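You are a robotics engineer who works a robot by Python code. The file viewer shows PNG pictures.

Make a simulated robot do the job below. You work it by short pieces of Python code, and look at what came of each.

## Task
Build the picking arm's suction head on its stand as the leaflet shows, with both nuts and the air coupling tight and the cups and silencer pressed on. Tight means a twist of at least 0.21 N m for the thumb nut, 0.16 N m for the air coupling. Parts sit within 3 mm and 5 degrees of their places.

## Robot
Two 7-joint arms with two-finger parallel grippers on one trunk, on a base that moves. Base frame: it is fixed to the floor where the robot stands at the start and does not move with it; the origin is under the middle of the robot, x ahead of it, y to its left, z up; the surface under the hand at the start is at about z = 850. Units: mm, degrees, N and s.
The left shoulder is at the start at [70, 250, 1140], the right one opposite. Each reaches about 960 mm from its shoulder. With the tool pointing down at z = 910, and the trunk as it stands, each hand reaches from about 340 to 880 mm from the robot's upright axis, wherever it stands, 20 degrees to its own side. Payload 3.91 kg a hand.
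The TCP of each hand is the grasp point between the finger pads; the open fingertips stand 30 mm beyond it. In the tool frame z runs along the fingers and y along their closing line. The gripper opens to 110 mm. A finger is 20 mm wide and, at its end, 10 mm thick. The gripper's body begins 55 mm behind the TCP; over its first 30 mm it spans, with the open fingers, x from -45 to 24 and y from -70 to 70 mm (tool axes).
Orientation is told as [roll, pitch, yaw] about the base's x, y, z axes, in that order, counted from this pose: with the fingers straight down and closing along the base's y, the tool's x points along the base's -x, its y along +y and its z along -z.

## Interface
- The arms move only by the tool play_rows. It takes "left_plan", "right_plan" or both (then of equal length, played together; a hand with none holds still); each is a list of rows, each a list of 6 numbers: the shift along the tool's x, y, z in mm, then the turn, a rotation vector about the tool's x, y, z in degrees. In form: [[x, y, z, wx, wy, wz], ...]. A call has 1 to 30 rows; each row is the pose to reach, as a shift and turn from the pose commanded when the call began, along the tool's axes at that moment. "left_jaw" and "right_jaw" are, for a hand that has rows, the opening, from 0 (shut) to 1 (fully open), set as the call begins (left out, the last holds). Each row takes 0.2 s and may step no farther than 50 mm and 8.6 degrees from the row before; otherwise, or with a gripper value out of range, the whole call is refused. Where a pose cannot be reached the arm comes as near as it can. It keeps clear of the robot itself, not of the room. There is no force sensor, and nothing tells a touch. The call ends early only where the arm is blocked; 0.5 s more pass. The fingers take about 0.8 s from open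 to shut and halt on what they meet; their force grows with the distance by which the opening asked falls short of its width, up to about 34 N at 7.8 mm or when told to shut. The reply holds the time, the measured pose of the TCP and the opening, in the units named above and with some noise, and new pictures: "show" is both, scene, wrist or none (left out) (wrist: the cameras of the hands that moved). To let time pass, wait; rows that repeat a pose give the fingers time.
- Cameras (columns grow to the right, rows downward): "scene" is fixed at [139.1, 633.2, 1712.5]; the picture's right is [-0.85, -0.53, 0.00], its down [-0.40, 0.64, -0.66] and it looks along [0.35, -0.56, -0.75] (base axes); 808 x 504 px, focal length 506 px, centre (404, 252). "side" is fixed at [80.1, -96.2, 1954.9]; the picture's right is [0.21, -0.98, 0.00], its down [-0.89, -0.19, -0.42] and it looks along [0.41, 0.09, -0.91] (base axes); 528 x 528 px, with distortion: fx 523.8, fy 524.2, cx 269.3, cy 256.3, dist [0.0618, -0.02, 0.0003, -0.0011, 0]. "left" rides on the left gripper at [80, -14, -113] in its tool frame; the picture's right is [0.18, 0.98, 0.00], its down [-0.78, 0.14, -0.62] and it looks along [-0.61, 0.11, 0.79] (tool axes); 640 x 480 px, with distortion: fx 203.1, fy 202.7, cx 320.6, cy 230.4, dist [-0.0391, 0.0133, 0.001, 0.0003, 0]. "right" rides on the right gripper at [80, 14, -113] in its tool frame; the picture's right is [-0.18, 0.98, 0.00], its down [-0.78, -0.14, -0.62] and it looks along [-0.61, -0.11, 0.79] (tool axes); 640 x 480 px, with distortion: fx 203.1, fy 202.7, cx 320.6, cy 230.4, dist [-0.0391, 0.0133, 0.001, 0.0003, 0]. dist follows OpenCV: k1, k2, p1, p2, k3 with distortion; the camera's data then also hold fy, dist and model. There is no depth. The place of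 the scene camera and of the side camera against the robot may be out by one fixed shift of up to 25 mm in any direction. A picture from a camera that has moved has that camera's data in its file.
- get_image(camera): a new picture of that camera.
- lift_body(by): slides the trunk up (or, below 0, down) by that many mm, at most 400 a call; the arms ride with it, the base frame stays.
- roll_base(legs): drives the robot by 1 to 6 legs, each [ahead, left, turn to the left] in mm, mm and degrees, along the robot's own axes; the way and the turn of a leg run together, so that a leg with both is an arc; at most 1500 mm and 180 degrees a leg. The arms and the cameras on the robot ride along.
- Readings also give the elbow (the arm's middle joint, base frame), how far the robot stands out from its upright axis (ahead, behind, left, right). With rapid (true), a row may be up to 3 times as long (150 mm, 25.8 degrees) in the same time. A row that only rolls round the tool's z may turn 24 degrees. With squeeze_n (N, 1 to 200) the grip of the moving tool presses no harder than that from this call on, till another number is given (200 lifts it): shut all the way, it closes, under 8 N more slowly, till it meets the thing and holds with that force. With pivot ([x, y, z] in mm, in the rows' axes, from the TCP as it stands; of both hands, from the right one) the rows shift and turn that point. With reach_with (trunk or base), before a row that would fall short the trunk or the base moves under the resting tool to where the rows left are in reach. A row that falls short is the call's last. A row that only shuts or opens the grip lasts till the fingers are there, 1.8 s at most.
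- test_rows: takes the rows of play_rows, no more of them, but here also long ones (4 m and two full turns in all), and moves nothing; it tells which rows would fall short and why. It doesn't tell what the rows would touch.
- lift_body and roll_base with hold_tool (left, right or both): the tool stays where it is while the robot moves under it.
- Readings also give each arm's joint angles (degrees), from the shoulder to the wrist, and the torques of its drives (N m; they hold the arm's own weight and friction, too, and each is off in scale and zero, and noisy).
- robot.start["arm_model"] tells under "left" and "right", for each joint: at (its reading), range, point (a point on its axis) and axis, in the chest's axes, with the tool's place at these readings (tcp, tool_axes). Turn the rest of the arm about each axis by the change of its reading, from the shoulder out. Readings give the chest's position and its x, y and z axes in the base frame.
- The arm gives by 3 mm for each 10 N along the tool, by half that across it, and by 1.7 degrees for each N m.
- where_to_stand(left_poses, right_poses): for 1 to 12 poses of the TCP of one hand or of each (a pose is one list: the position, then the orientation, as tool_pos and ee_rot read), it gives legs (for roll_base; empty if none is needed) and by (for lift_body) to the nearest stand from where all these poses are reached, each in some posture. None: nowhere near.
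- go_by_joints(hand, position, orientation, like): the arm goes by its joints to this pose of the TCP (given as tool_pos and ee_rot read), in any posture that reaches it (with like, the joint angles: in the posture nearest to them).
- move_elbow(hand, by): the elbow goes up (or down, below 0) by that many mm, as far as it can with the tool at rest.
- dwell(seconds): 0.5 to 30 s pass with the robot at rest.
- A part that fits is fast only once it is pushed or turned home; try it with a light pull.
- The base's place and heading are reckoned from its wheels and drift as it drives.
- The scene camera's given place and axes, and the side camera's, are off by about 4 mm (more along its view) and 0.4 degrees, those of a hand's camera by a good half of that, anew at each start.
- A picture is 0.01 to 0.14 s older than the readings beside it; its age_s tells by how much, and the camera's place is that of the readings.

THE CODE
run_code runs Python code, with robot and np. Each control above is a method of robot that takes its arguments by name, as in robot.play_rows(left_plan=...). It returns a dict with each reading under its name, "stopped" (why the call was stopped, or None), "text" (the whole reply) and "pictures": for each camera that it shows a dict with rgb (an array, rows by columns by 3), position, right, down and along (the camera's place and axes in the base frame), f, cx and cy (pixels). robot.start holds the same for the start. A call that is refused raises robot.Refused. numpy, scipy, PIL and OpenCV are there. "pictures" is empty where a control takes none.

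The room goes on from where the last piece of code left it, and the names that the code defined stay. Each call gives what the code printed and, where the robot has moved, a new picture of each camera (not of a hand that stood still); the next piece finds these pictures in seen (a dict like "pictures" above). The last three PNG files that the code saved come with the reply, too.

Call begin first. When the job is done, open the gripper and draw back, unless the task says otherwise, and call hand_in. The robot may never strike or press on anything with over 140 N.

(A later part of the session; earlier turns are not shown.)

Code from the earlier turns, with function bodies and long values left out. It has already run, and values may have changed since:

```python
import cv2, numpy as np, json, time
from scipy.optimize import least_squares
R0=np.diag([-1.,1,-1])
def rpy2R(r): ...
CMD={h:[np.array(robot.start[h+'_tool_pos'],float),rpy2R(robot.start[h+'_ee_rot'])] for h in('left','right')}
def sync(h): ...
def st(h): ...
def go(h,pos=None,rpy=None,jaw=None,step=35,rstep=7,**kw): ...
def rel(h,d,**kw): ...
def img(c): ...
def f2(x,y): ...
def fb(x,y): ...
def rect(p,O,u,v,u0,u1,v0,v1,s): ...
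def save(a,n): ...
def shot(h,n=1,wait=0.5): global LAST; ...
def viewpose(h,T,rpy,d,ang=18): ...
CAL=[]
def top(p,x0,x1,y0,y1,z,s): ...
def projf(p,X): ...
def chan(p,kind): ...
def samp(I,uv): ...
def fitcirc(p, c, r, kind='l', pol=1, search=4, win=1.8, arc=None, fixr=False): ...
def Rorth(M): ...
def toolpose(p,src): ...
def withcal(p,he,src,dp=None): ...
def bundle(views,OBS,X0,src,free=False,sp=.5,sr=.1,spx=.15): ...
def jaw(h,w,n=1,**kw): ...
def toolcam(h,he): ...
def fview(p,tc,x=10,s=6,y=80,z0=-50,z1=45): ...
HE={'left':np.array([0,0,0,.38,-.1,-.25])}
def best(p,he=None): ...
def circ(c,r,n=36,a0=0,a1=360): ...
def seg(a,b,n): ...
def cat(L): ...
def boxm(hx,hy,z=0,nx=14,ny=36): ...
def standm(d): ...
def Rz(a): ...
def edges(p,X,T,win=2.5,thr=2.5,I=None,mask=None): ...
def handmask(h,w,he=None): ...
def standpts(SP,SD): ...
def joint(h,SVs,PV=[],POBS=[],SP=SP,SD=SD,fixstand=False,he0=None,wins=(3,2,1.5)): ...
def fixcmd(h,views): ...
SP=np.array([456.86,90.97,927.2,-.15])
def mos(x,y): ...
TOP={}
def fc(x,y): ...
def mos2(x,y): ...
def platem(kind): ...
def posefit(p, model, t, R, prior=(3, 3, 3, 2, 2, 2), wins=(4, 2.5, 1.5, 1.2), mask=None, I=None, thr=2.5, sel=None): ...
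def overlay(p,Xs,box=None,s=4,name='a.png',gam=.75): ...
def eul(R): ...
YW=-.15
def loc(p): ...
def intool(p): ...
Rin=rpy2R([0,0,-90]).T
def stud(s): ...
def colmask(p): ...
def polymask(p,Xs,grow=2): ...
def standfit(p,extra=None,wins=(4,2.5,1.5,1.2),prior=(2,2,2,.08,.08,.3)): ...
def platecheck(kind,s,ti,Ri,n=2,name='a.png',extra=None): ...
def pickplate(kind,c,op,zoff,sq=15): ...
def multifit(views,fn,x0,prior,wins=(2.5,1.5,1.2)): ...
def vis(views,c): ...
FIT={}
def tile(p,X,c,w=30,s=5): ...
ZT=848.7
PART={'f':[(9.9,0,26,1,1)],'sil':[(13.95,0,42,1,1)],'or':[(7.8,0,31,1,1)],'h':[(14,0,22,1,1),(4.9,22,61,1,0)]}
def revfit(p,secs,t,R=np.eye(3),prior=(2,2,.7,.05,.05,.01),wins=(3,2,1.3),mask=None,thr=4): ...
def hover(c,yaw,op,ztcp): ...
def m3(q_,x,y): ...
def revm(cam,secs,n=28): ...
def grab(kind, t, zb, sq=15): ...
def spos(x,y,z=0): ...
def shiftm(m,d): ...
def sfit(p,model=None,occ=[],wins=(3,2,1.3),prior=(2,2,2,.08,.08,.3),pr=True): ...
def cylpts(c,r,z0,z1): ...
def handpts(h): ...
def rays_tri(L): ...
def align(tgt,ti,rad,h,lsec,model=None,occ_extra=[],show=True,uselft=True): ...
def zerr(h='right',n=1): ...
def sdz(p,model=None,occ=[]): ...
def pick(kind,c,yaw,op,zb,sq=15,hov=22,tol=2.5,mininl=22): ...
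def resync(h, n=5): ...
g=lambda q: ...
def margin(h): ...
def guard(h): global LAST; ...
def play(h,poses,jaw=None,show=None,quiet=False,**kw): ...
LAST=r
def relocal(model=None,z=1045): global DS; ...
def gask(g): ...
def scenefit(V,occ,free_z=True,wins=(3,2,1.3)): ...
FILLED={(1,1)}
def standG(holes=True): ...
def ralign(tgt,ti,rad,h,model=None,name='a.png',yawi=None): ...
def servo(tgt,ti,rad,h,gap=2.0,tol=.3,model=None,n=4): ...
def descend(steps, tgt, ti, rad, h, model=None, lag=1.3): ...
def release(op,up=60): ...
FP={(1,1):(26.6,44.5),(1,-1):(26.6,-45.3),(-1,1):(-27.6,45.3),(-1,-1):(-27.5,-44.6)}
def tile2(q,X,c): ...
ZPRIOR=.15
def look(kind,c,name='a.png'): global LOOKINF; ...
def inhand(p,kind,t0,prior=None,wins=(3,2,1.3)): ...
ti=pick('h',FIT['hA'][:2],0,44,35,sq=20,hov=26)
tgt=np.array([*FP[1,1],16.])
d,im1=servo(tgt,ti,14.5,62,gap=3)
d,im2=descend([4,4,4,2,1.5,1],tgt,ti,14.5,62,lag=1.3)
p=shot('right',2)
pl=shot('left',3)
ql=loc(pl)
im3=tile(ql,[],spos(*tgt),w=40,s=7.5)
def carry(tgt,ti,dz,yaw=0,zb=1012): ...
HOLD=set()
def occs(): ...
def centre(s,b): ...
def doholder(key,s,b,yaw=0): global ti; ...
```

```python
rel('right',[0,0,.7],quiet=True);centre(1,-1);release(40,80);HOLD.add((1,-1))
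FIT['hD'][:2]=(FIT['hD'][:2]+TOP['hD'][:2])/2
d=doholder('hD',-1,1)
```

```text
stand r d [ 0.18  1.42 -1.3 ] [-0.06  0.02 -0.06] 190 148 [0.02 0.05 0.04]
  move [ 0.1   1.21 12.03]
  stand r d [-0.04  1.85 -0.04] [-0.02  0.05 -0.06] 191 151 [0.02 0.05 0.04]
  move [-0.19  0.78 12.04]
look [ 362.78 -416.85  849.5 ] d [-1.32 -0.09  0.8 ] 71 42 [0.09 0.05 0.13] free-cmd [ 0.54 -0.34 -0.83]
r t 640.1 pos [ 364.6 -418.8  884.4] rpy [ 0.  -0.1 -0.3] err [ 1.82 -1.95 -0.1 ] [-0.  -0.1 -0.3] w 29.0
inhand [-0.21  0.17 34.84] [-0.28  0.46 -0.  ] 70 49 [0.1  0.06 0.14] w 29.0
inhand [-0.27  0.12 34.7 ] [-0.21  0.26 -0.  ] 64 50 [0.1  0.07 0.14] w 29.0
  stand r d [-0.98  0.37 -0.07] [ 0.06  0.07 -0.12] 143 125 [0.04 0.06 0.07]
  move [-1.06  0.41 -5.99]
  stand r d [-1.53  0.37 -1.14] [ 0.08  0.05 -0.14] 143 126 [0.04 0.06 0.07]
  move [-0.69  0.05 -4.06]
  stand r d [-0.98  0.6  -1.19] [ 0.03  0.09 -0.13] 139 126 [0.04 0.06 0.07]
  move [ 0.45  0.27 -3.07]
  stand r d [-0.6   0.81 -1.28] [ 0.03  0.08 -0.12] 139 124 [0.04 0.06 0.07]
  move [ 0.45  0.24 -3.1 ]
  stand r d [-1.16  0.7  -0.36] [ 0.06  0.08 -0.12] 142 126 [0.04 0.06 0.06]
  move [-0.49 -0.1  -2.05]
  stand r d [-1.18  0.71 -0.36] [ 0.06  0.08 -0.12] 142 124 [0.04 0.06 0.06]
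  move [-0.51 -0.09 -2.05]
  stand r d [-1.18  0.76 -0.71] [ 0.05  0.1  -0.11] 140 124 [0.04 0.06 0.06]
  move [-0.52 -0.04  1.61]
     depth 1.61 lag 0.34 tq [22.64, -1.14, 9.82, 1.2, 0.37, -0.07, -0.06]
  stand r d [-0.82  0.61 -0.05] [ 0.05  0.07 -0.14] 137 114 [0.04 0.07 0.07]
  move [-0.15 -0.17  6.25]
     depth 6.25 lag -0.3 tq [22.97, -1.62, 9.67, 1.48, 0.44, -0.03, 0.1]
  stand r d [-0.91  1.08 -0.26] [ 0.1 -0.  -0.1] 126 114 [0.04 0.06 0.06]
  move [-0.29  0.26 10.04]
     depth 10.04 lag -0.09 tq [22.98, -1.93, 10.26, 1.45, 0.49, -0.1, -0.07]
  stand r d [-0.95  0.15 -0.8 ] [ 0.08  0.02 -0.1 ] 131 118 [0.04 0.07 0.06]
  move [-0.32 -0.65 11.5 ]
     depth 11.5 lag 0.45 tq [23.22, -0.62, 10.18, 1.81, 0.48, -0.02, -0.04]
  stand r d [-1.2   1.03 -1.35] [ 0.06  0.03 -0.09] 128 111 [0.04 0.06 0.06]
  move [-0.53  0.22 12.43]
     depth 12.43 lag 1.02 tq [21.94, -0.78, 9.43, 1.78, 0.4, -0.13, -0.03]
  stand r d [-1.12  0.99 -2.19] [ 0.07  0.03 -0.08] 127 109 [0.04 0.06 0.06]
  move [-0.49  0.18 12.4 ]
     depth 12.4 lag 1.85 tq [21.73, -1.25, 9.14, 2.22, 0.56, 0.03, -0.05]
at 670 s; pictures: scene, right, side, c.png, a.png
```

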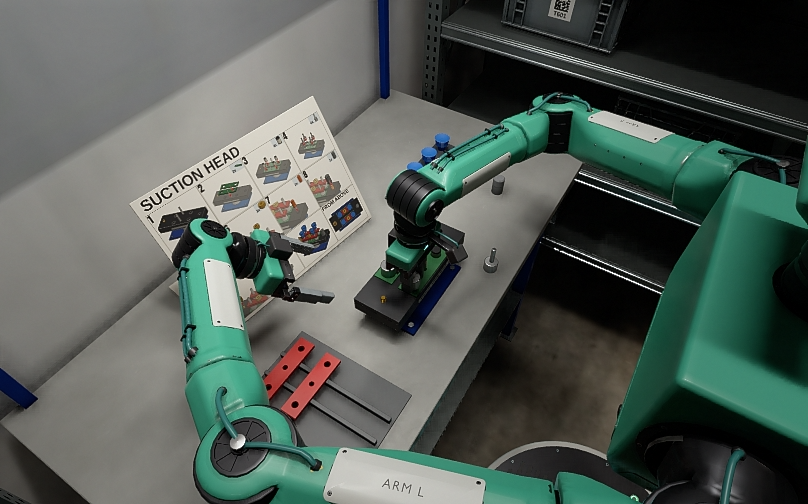

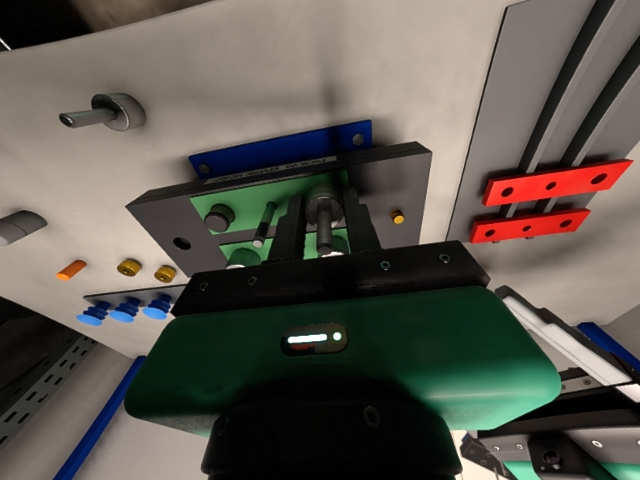

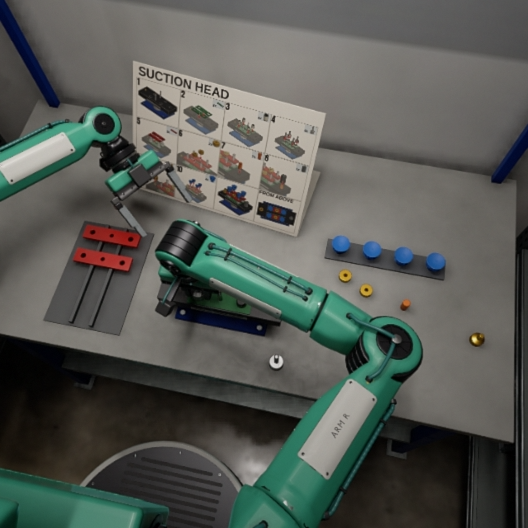

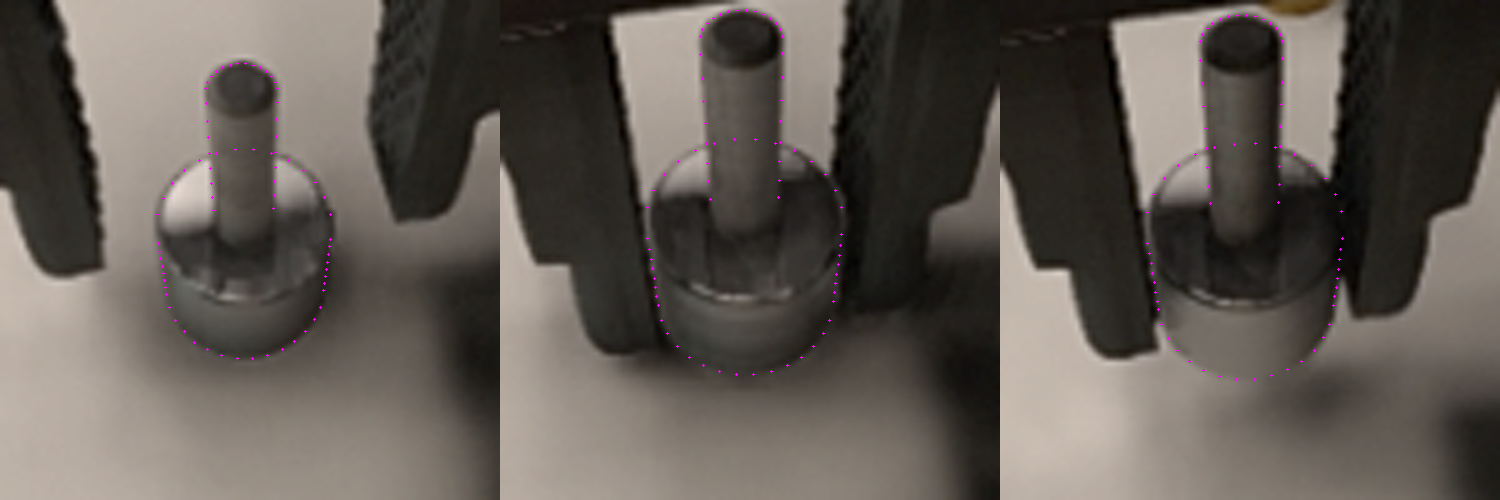

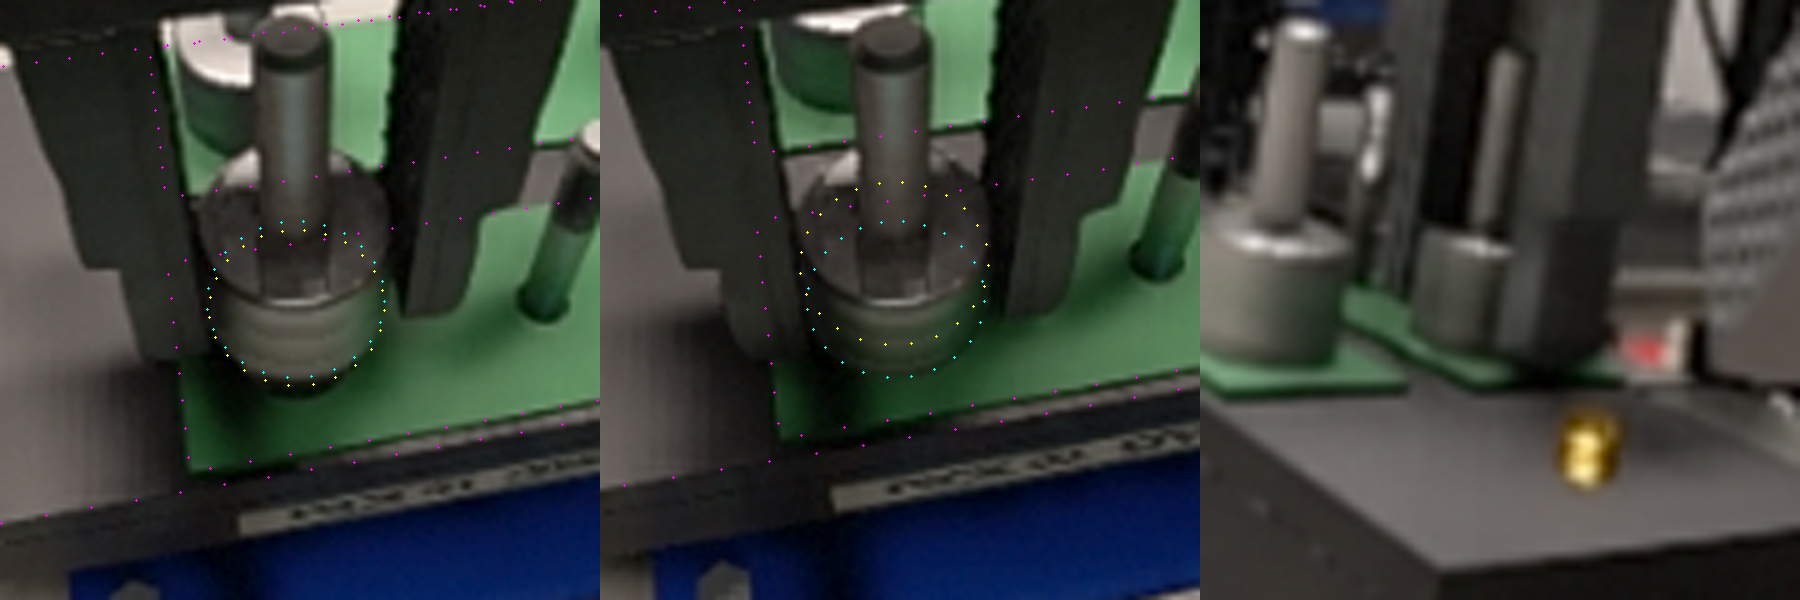

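```python
rel('right',[0,0,1],quiet=True);centre(-1,1);release(40,80);HOLD.add((-1,1))
print(LAST['right_elbow'],LAST['right_joint angles'])
def elbow_to(h,z):
    global LAST
    dz=z-LAST[h+'_elbow'][2]
    if abs(dz)>25: LAST=robot.move_elbow(hand=h,by=float(dz));print('elbow',LAST[h+'_elbow'],LAST[h+'_joint angles'],LAST['stopped'],margin(h))
elbow_to('right',1300)
FIT['hC'][:2]=(FIT['hC'][:2]+TOP['hC'][:2])/2
d=doholder('hC',-1,-1)
```

```text
stand r d [-1.08  0.89 -1.16] [ 0.09  0.01 -0.07] 126 109 [0.04 0.06 0.06]
  move [ 0.24 -0.23 12.44]
[329.6, -212.0, 1163.2] [79.9, 27.5, -75.6, 107.3, 83.9, -101.9, 78.1]
elbow [323.2, -213.8, 1307.4] [104.2, 27.4, -104.7, 107.2, 99.5, -78.8, 77.4] None 282.7
look [340.41 -43.69 848.48] d [-1.34  0.81 -0.22] 66 43 [0.1  0.05 0.13] free-cmd [ 0.35 -0.99  1.06]
r t 684.0 pos [340.4 -45.1 885.4] rpy [ 0.  -0.1 -0.1] err [-0.01 -1.41  1.92] [-0.  -0.1 -0.1] w 29.2
inhand [-0.11  0.15 35.  ] [0.01 0.26 0.  ] 59 42 [0.14 0.07 0.14] w 29.2
inhand [-0.17 -0.05 35.01] [0.23 0.25 0.  ] 69 52 [0.09 0.06 0.14] w 29.2
  stand r d [-0.52  0.73  0.39] [ 0.11  0.05 -0.09] 136 119 [0.04 0.06 0.06]
  move [-0.44  0.68 -5.67]
  stand r d [-0.93  1.58  0.71] [ 0.2   0.12 -0.05] 143 118 [0.04 0.09 0.06]
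  move [-0.41  0.92 -2.72]
  stand r d [-1.44  1.16  1.33] [ 0.21  0.12 -0.04] 143 114 [0.04 0.1  0.07]
  move [-0.56 -0.31 -2.37]
  stand r d [-0.82  1.48  1.08] [ 0.2   0.12 -0.07] 140 110 [0.04 0.1  0.07]
  move [ 0.5   0.3  -3.25]
  stand r d [-0.54  0.66 -0.09] [ 0.13  0.06 -0.07] 137 123 [0.04 0.07 0.06]
  move [ 0.34 -0.75 -4.14]
  stand r d [-0.59  0.77 -0.12] [ 0.1   0.06 -0.07] 133 117 [0.04 0.07 0.07]
  move [ 0.3  -0.64 -4.15]
  stand r d [-0.73  1.82 -0.54] [ 0.15  0.11 -0.07] 136 119 [0.04 0.08 0.06]
  move [ 0.16  0.4  -0.58]
     depth -0.58 lag 0.44 tq [21.62, -3.31, 9.89, -0.5, 0.37, -0.08, 0.06]
  stand r d [-0.35  1.36 -0.49] [ 0.   -0.03 -0.11] 133 116 [0.04 0.06 0.05]
  move [ 0.46 -0.01  3.51]
     depth 3.51 lag 0.34 tq [21.99, -1.61, 9.68, -0.48, 0.43, -0.05, -0.01]
  stand r d [-0.05  0.8  -0.77] [-0.02  0.03 -0.15] 130 112 [0.04 0.08 0.06]
  move [ 0.78 -0.55  7.28]
     depth 7.28 lag 0.57 tq [22.15, -2.15, 9.74, -0.77, 0.36, -0.01, 0.03]
  stand r d [-0.86  1.19 -0.64] [-0.1   0.04 -0.15] 127 114 [0.04 0.07 0.05]
  move [-0.07 -0.12  9.48]
     depth 9.48 lag 0.38 tq [21.81, -2.07, 10.13, -0.62, 0.42, -0.07, -0.03]
  stand r d [-0.49  1.17 -0.7 ] [-0.08 -0.01 -0.16] 126 112 [0.03 0.07 0.05]
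  move [ 0.3  -0.16 10.88]
     depth 10.88 lag 0.48 tq [21.99, -2.81, 9.75, -0.56, 0.46, -0.14, -0.07]
  stand r d [-0.19  1.   -0.52] [-0.05  0.02 -0.17] 125 115 [0.04 0.08 0.05]
  move [ 0.62 -0.32 11.85]
     depth 11.85 lag 0.3 tq [21.87, -2.26, 10.27, -0.72, 0.45, -0.07, -0.08]
at 705 s; pictures: scene, right, side, c.png, a.png
```

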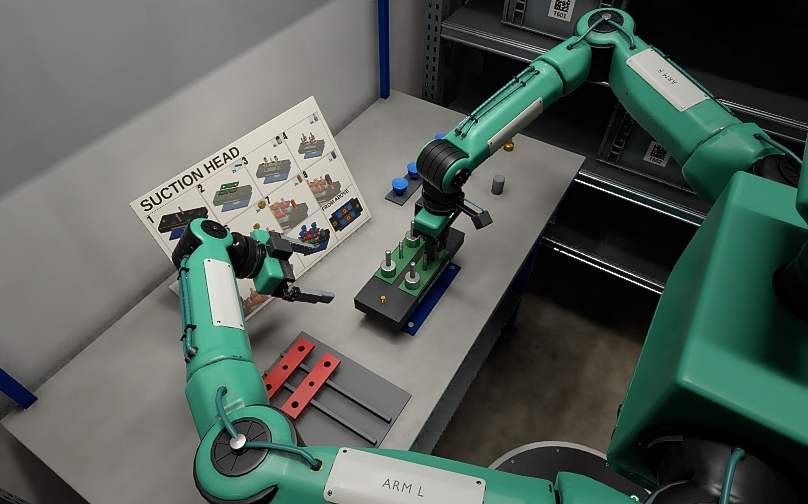

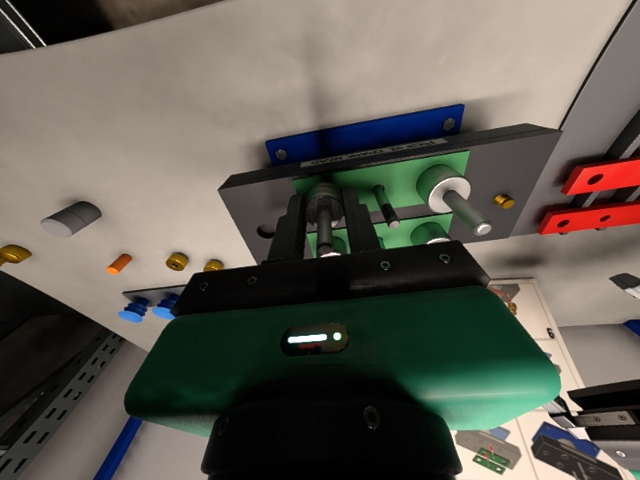

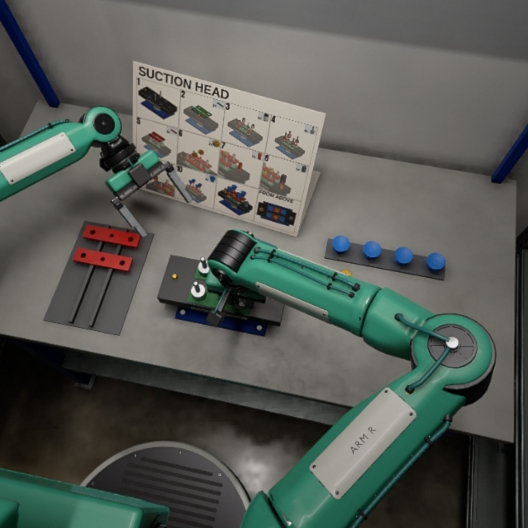

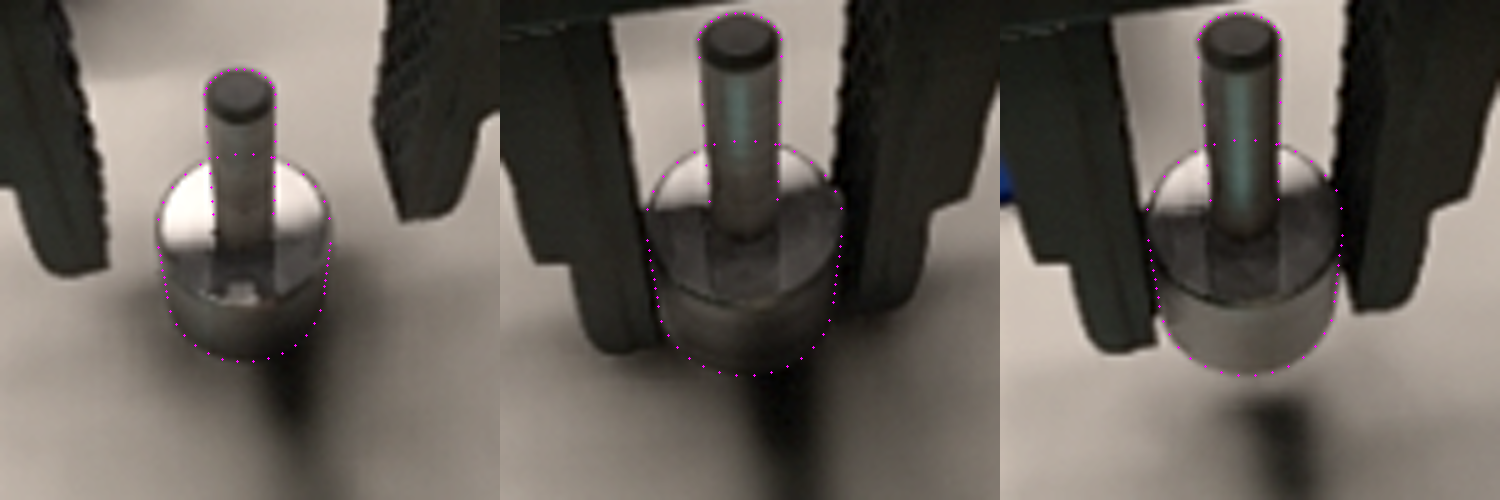

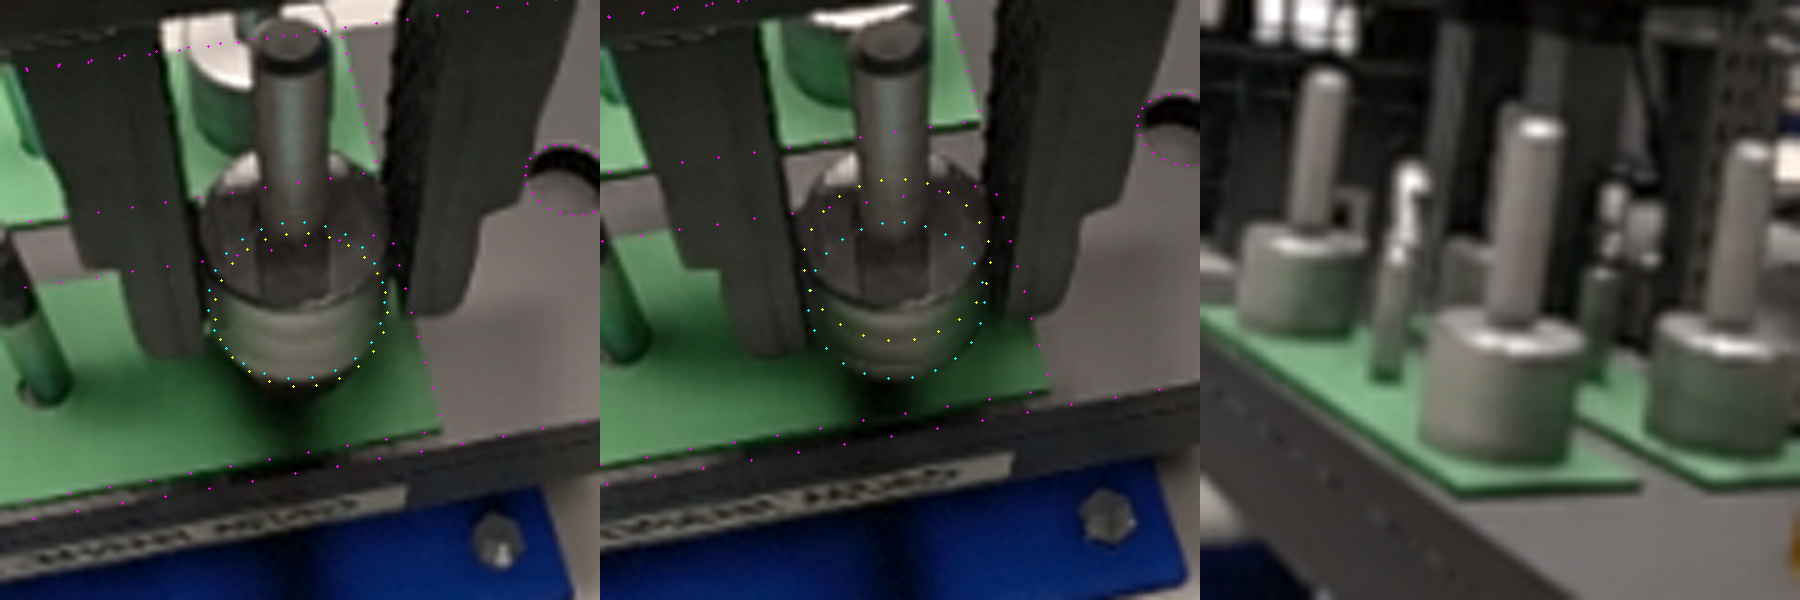

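```python
d,_=descend([1.2],np.array([*FP[-1,-1],16.]),ti,14.5,62)
centre(-1,-1);release(40,90);HOLD.add((-1,-1))
V=[]
for pos,rpy in [([500,70,1060],[0,0,0]),([520,90,1060],[0,10,0]),([470,115,1060],[0,0,70]),([455,60,1060],[0,0,-55]),([485,85,1060],[0,0,0])]:
    go('right',pos,rpy,jaw=100,quiet=True);V.append(shot('right',2))
def standcam(p,model=None):
    # camera expressed so that the stand is exactly at SP
    q,t,R,inf=sfit(p,model,occ=occs(),pr=False)
    G=Rz(SP[3])@R.T;o=dict(q);o['position']=G@(q['position']-t)+SP[:3]
    for k in('right','down','along'): o[k]=G@q[k]
    return o
cams=[standcam(p) for p in V]
STEM={};tiles=[]
for s,b in sorted(FILLED):
    c0=spos(27*s,45*b)
    xx,mod=multifit(cams,lambda x:[(x[2],SP[2]+3,x[3],3,1),(x[4],SP[2]+30,x[5],3,0)],[c0[0],c0[1],14.5,SP[2]+25.5,4.9,SP[2]+63.3],[1,1,.2,1,.1,1],wins=(2.5,1.5,1.3))
    STEM[s,b]=Rz(SP[3]).T@(np.array([xx[0],xx[1],xx[5]])-SP[:3]);print(s,b,STEM[s,b],xx[2],xx[3]-SP[2]);tiles.append(tile(cams[0],[mod(cams[0],xx)[0]],c0+[0,0,30],w=30,s=7))
save(np.hstack(tiles),'a.png');save(np.hstack([top(cams[i],400,515,10,175,SP[2]+64,5) for i in(1,2)]),'b.png')
```

```text
stand r d [-0.23  1.08 -0.52] [-0.07  0.02 -0.17] 127 119 [0.04 0.07 0.05]
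  move [ 0.58 -0.24 11.87]
  stand r d [-0.1   0.97 -1.47] [-0.07  0.02 -0.15] 123 115 [0.03 0.07 0.05]
  move [ 0.72 -0.36 12.11]
     depth 12.11 lag 0.96 tq [21.02, -2.31, 8.97, -0.54, 0.61, -0.15, -0.06]
  stand r d [-0.07  0.97 -1.48] [-0.07  0.   -0.14] 123 117 [0.04 0.06 0.05]
  move [ 1.34 -0.76 12.1 ]
  stand r d [-0.68  0.99 -0.21] [-0.04  0.01 -0.14] 127 114 [0.03 0.07 0.05]
  move [-0.17 -0.06 12.14]
-1 -1 [-26.21 -44.85  60.13] 13.763549338365884 26.590003671778163
-1 1 [-26.62  44.73  60.78] 13.89498212858221 26.33112198630738
1 -1 [ 27.32 -45.76  61.85] 14.335435880324564 25.29472457170948
1 1 [26.7  44.66 62.01] 14.172492515809267 26.17247421826164
at 726 s; pictures: scene, right, side, a.png, b.png
```

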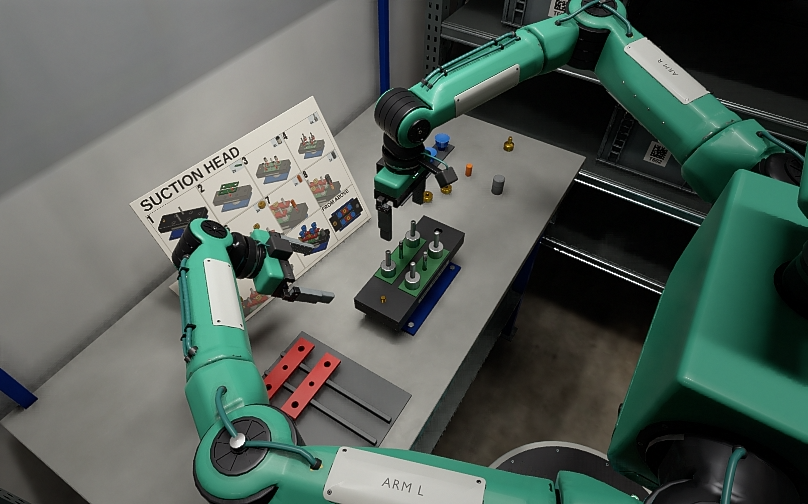

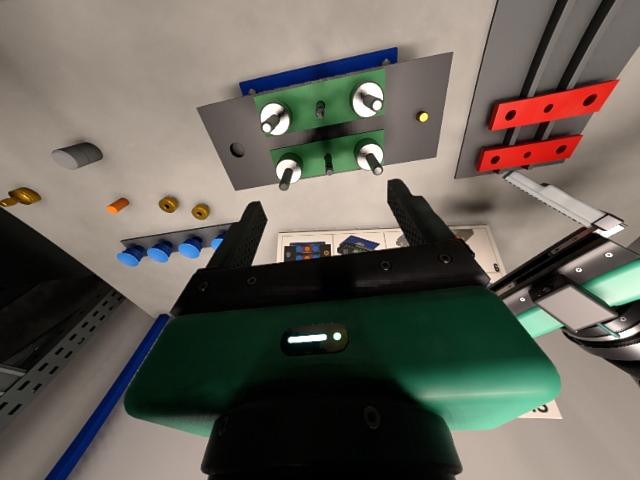

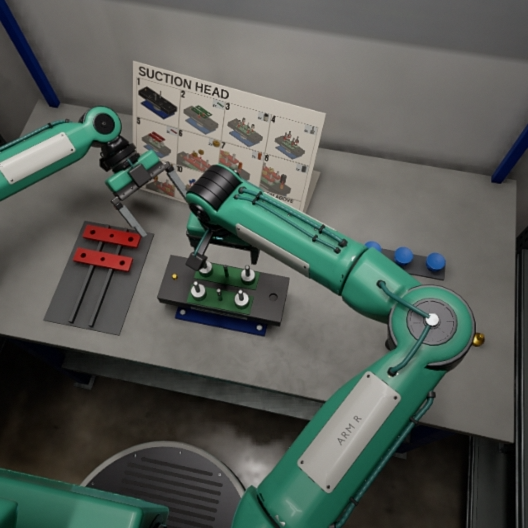

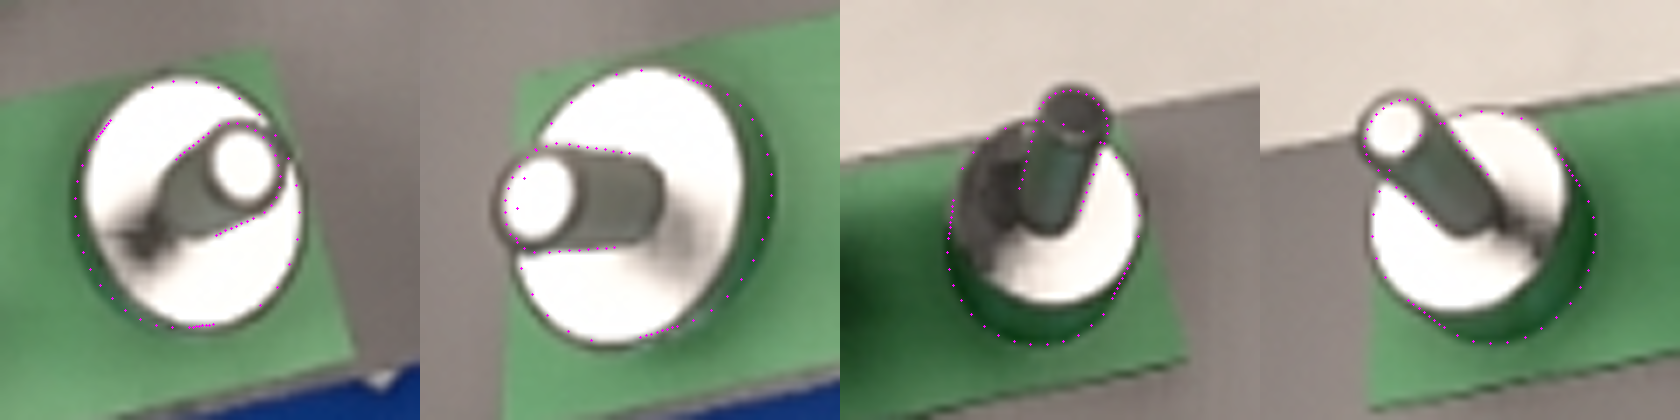

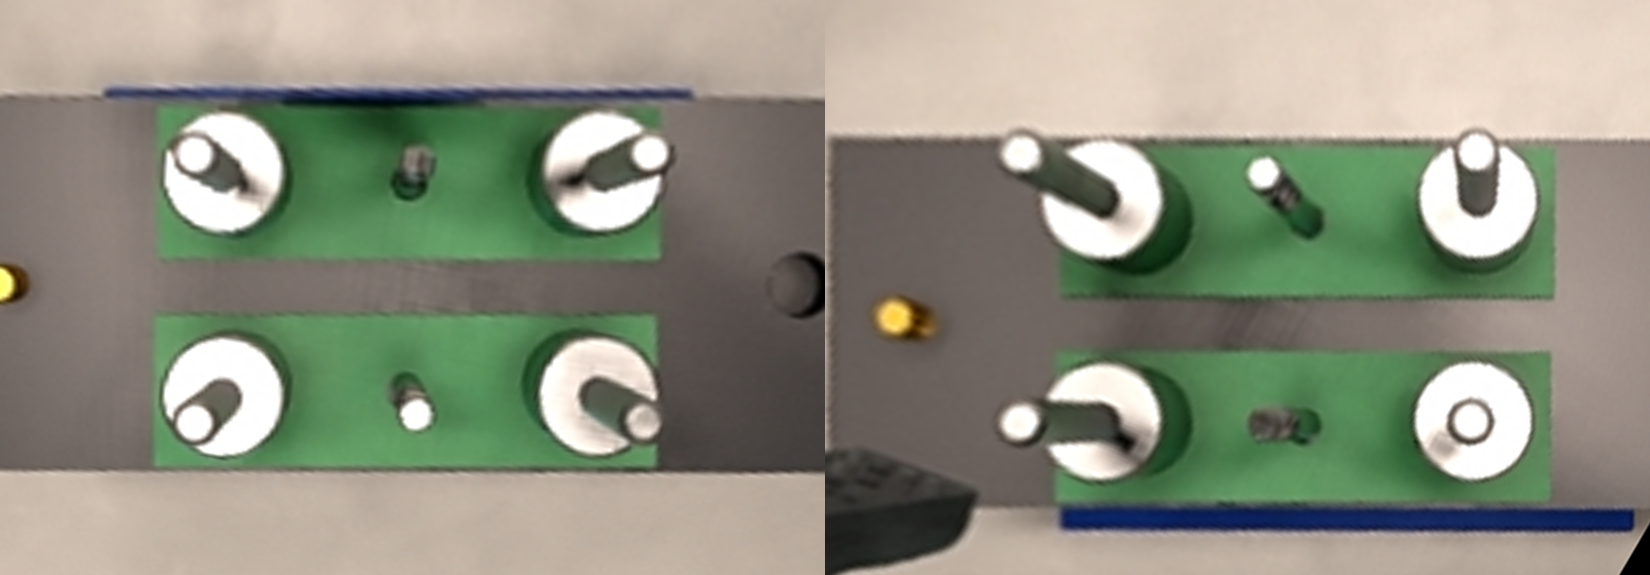

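```python
STEM={(1,1):(27.05,45.1),(1,-1):(27.5,-46.1),(-1,1):(-26.75,44.9),(-1,-1):(-26.3,-45.1)}
go('right',[580,-110,1090],[0,0,0])
go('left',[590,270,1070],[0,-45,-115])
r=robot.roll_base(legs=[[0,-135,0]],hold_tool='both');LAST=r;print(r['text']);print(margin('left'),margin('right'))
assert not r['stopped']
sync('left');sync('right')
go('left',[560,280,1070],[0,0,-90],step=20,rstep=5)
V=[]
for pos in([500,120,1070],[470,150,1065],[450,100,1060],[440,130,1060]):
    go('left',pos,[0,0,-90]);V.append(shot('left',2))
fixcmd('left',V);Ts=[]
for p in V:
    q=best(p);t,R,inf=posefit(q,standG(),SP[:3],Rz(SP[3]),prior=(6,6,2,.08,.08,1),mask=handmask('left',p['w'])|polymask(q,occs()),wins=(5,3,2,1.3),thr=4);print(t-SP[:3],eul(R),inf['n'],inf['inl']);Ts.append([*t,eul(R)[2]])
overlay(q,[inf['X']],s=4);
```

```text
r t 728.9 pos [ 580.9 -111.4 1090.9] rpy [0.1 0.  0. ] err [ 0.9 -1.4  0.9] [ 0.1 -0.   0. ] w 99.6
     elbow [261.8, -312.1, 1294.7] margin 178 [104.3, 44.2, -103.9, 81.5, 100.5, -87.4, 35.8]
l t 731.2 pos [ 591.   270.1 1070.2] rpy [   0.5  -45.1 -115.4] err [1.  0.1 0.2] [-0.24 -0.28 -0.05] w 110.3
     elbow [340.9, 611.6, 1213.1] margin 76 [88.1, 25.9, -89.1, 64.7, 132.6, -79.4, -81.1]
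time: 734.6
left_tool_pos: [591.5, 270.0, 1070.6]
left_ee_rot: [-0.1, -44.9, -115.0]
left_width: 110.3
left_joint angles: [88.9, 37.0, -90.2, 64.0, 134.5, -87.6, -89.5]
left_joint torques: [29.97, -0.89, 8.98, 0.47, 0.28, 0.17, 0.17]
left_elbow: [303.6, 542.7, 1214.4]
right_tool_pos: [580.7, -111.2, 1091.2]
right_ee_rot: [0.0, 0.0, -0.1]
right_width: 99.6
right_joint angles: [103.7, 31.5, -102.6, 81.4, 102.1, -86.3, 48.2]
right_joint torques: [25.64, -2.76, 9.44, -2.37, 0.36, -0.05, -0.05]
right_elbow: [313.0, -373.1, 1306.7]
trunk travel left (down, up): [-658.0, 282.0]
robot x, y, heading: [-99.5, 67.9, -0.1]
stands out: [805.0, 290.0, 545.0, 523.0]
chest position: [-93.1, 69.2, 1223.6]
chest axes: [[1.0, -0.0013, -0.0048], [0.0013, 1.0, -0.0002], [0.0048, 0.0002, 1.0]]
147.10000000000002 114.89999999999998
l t 738.8 pos [ 558.5  279.4 1070.1] rpy [ -0.1   0.1 -89.9] err [-1.5 -0.6  0.1] [0.1 0.1 0.1] w 110.3
     elbow [291.7, 536.7, 1311.5] margin 138 [107.3, 36.1, -109.3, 87.5, 104.1, -81.9, -41.7]
l t 741.5 pos [ 498.1  120.6 1070.2] rpy [ -0.1   0.2 -89.9] err [-1.9  0.6  0.2] [0.2 0.1 0.1] w 110.3
     elbow [333.3, 448.4, 1324.9] margin 235 [107.7, 21.7, -106.7, 92.8, 105.8, -79.6, -22.5]
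l t 742.9 pos [ 468.8  148.8 1064.7] rpy [  0.    0.1 -89.9] err [-1.2 -1.2 -0.3] [0.1 0.  0.1] w 110.3
     elbow [315.2, 482.5, 1328.6] margin 201 [108.7, 27.0, -107.9, 100.8, 104.5, -78.2, -20.1]
l t 744.3 pos [ 447.8   99.3 1060. ] rpy [  0.    0.2 -89.8] err [-2.2 -0.7  0. ] [0.2 0.  0.2] w 110.3
     elbow [335.9, 444.3, 1327.2] margin 245 [108.1, 21.1, -107.1, 101.0, 104.6, -77.2, -14.1]
l t 745.5 pos [ 438.9  129.5 1060.1] rpy [  0.    0.2 -89.8] err [-1.1 -0.5  0.1] [0.2 0.  0.2] w 110.3
     elbow [322.2, 472.3, 1331.0] margin 213 [108.9, 25.5, -108.0, 105.1, 104.0, -76.7, -14.6]
left rot [0.17 0.04 0.15] shift at hand [-1.73 -0.64  0.45] sd [0.55 0.27 0.27]
[-0.37 -1.2   1.21] [-0.   -0.04 -0.27] 178 151
[-1.18  0.01  3.82] [ 0.17  0.05 -0.22] 163 114
[-0.22 -0.82  1.77] [ 0.03 -0.03 -0.22] 186 132
[-0.26 -0.81  2.44] [ 0.07  0.   -0.22] 189 128
at 746 s; pictures: scene, right, left, side, a.png
```

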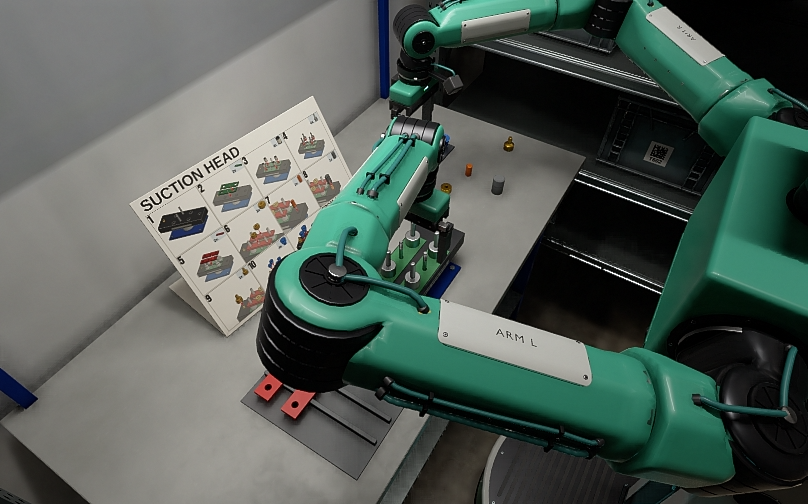

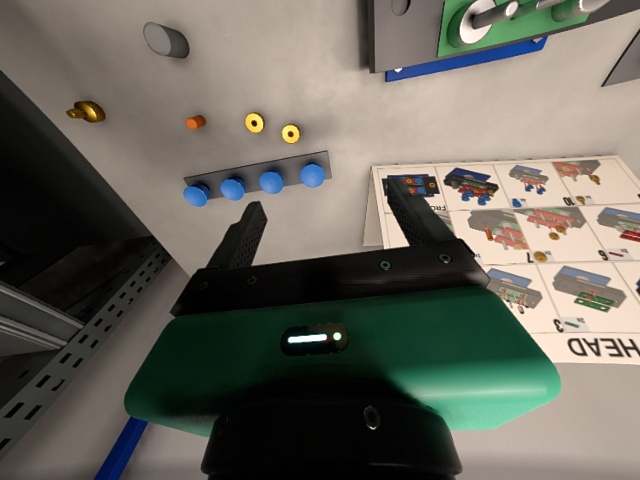

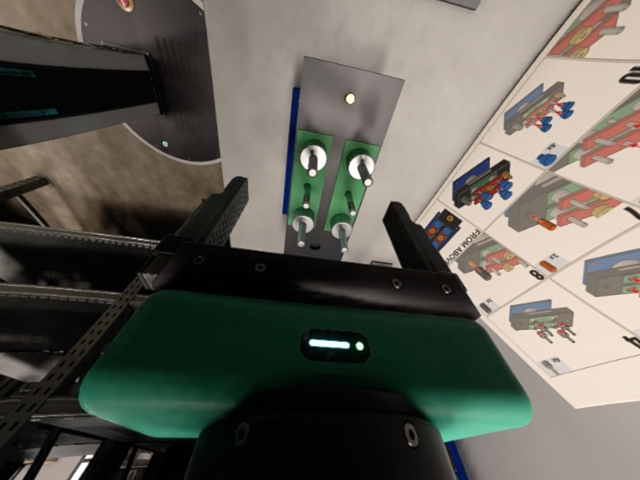

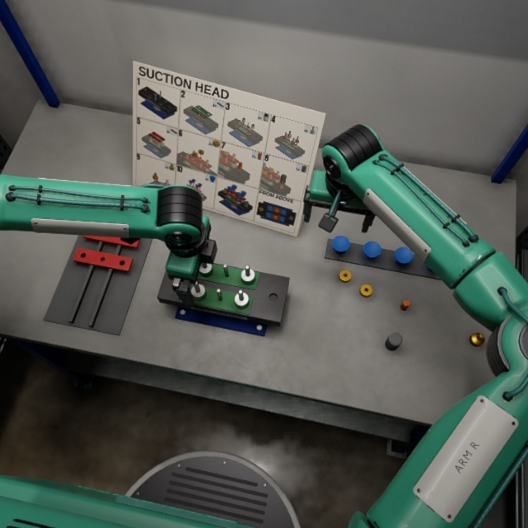

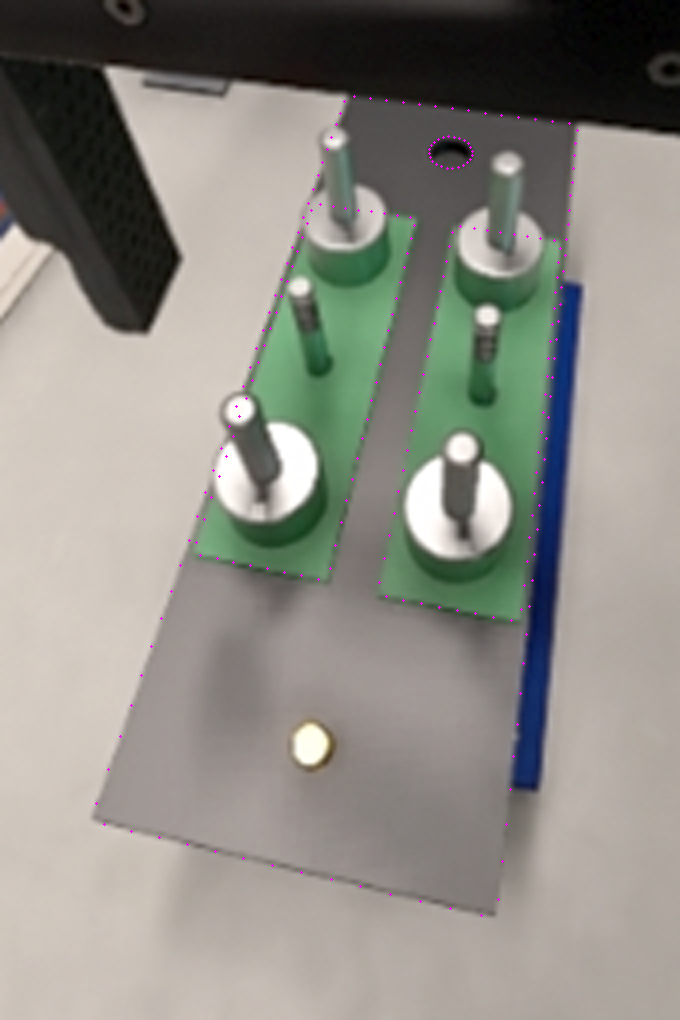

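```python
SP[:2]+=[-.4,-.8];SP[3]=-.2
for k in FIT: FIT[k][:2]+=[-.4,-.8]
for k in TOP: TOP[k][:2]+=[-.4,-.8]
cs=[withcal(p,HE['left'],'best',p['dp']) for p in CAL]
def rm(x): 
    Xm,Tm=cat(boxm(x[4],x[5],0,10,30)+[circ([0,b*x[6],0],x[7],30) for b in(1,-1)]+[circ([0,0,0],x[8],20)]);Q=Rz(x[3]);return Xm@Q.T+x[:3],Tm@Q.T
x=np.array([487,380.6,876.5,-.15,16,64.5,45,6,4.5])
for win in(2,1.3):
    E=[edges(c_,*rm(x),win,4,mask=handmask('left',110)) for c_ in cs]
    x=least_squares(lambda x:np.concatenate([((projf(c_,rm(x)[0][ok])-e[ok])*n[ok]).sum(1) for c_,(e,n,ok) in zip(cs,E)]),x,loss='cauchy',f_scale=.2).x
print(x);RD=x[4:].copy();RD[1]*=45/RD[2];RD[2]=45
def platem(kind):
    hx,hy,_,ro,rc=RD
    return cat(boxm(hx,hy,0,10,36)+[circ([0,45,0],ro,30),circ([0,-45,0],ro,30),circ([0,0,0],rc,20)])
def pickplate(kind,c,op,zoff,sq=15):
    c=np.array(c,float)
    go('left',[c[0],c[1],1060],[0,0,-90+YW],jaw=op,step=25)
    go('left',c+[0,0,42],step=25)
    p=shot('left',2);q=loc(p)
    t,R,inf=posefit(q,platem(kind),c,Rz(YW),prior=(3,3,3,.3,.3,2),mask=handmask('left',p['w']));print('plate',t,eul(R),inf['n'],inf['inl'])
    overlay(q,[inf['X']],name='c.png')
    assert np.linalg.norm(t-c)<4 and inf['inl']>90
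    go('left',t+[0,0,zoff],[0,0,-90+eul(R)[2]],step=8)
    jaw('left',0,n=1,squeeze_n=sq);robot.dwell(seconds=0.5)
    p0=shot('left',2)
    ti,Ri,inf=posefit(intool(p0),platem(kind),[0,0,zoff],Rin,prior=(3,1,3,1,1,1),wins=(2.5,1.5,1),mask=handmask('left',p0['w']))
    print('inhand',ti,eul(Ri@Rin.T),inf['n'],inf['inl'],p0['w'])
    overlay(intool(p0),[inf['X']],name='c.png')
    rel('left',[0,0,30],step=10,quiet=True)
    go('left',[c[0],c[1],1060],None,step=25)
    return ti,Ri
ti,Ri=pickplate('r',[486.7,379.7,877.5],42,18,sq=25)
def barcheck(s,name='a.png'):
    p=shot('left',3)
    t2,R2,inf2=posefit(intool(p),platem('r'),ti,Ri,prior=(1,.5,1,1,1,.5),wins=(1.5,1),mask=handmask('left',p['w']))
    print('  inhand',t2,eul(R2@Rin.T),inf2['n'],inf2['inl'])
    tp,Rp=loc(p)['loc'];Xw=inf2['X']@Rp.T+tp
    q,t,R,inf=sfit(p,occ=occs()+[np.vstack([Xw,Xw-[0,0,8]])]+EXTRA,prior=(2,1,1.5,.08,.08,.3))
    g=R.T@(tp+Rp@ti-t);yaw=eul(R.T@Rp@Ri)
    a,b=np.array(STEM[s,1]),np.array(STEM[s,-1]);want=(a+b)/2*.6+.4*np.array([27*s,0]);wy=-np.degrees((a[0]-b[0])/90)
    d=np.array([*(want-g[:2]),64-(g[2]-8)]);print('  bar',g,yaw,'move',d,'turn',wy-yaw[2]);st('left')
    tips=[circ(t+R@[*STEM[s,k],64],4.9,20)[0] for k in(1,-1)]+[circ(t+R@[27*s,0,49],4,16)[0]]
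    im=overlay(q,[inf['X'],Xw,np.vstack(tips)],box=[250,60,420,270],s=5,name=name)
    return d,wy-yaw[2],im,t2
EXTRA=[]
go('left',spos(27,0,1060-SP[2]),[0,0,-90+YW],step=25)
go('left',spos(27,0,64+8+18+8),step=10)
d,dy,im,_=barcheck(1)
```

```text
[487.13 380.5  876.65  -0.23  15.92  63.64  44.88   5.97   4.56]
l t 752.0 pos [ 486.4  379.9 1059.2] rpy [ -0.1  -0.3 -90.2] err [-0.3  0.2 -0.8] [-0.3   0.1  -0.05] w 41.8
     elbow [208.8, 631.2, 1299.8] margin 49 [110.4, 53.4, -112.4, 102.0, 100.7, -81.7, -44.6]
l t 756.3 pos [487.2 378.6 919.6] rpy [ -0.1  -0.3 -90.1] err [ 0.5 -1.1  0.1] [-0.3   0.1   0.05] w 41.8
     elbow [236.3, 616.4, 1245.6] margin 56 [98.1, 51.2, -117.2, 100.0, 91.7, -68.3, -42.9]
plate [486.5  380.32 876.31] [-0.14 -0.11 -0.25] 172 157
l t 757.9 pos [486.7 380.5 892.9] rpy [ -0.1  -0.3 -90.1] err [ 0.2   0.18 -1.41] [-0.3   0.1   0.15] w 41.8
     elbow [234.5, 614.5, 1235.9] margin 59 [95.4, 50.7, -117.5, 98.9, 90.0, -66.2, -42.7]
l t 759.1 pos [486.6 380.7 892.9] rpy [  0.2  -0.3 -90.1] err [ 0.1   0.38 -1.41] [-0.3  -0.2   0.15] w 31.6
     elbow [234.5, 614.5, 1235.9] margin 59 [95.4, 50.7, -117.5, 99.1, 89.6, -66.1, -42.4]
inhand [-0.28 -0.05 16.98] [-0.42  0.78  0.11] 128 109 31.6
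l t 765.3 pos [ 488.2  380.4 1060.5] rpy [  0.3  -0.1 -90.3] err [1.5 0.7 0.5] [-0.1  -0.3  -0.05] w 31.6
     elbow [211.9, 627.3, 1301.3] margin 49 [111.2, 53.3, -113.1, 102.0, 100.9, -81.5, -44.6]
l t 771.5 pos [ 483.8   91.1 1060.7] rpy [  0.2  -0.1 -90.1] err [0.18 0.99 0.7 ] [-0.1  -0.2   0.05] w 31.6
     elbow [341.8, 428.4, 1325.7] margin 258 [107.1, 18.6, -107.2, 93.7, 105.4, -77.6, -19.0]
l t 772.9 pos [ 483.8   90.6 1024.7] rpy [  0.1  -0.1 -90.2] err [0.18 0.49 0.03] [-0.1  -0.1  -0.05] w 31.6
     elbow [348.8, 429.9, 1308.4] margin 260 [104.0, 18.3, -108.4, 93.9, 102.4, -75.3, -18.2]
  inhand [-0.29 -0.07 17.06] [0.35 0.68 0.12] 128 108
  stand l d [0.52 0.07 1.14] [ 0.04 -0.04 -0.39] 82 51 [0.06 0.07 0.2 ]
  bar [26.53 -0.23 79.86] [ 0.68 -0.51  0.11] move [ 0.63 -0.07 -7.86] turn 0.1722047786328187
l t 773.4 pos [ 483.7   90.6 1025.1] rpy [  0.2  -0.1 -90.2] err [0.08 0.49 0.43] [-0.1  -0.2  -0.05] w 31.6
at 773 s; pictures: scene, left, side, c.png, a.png
```

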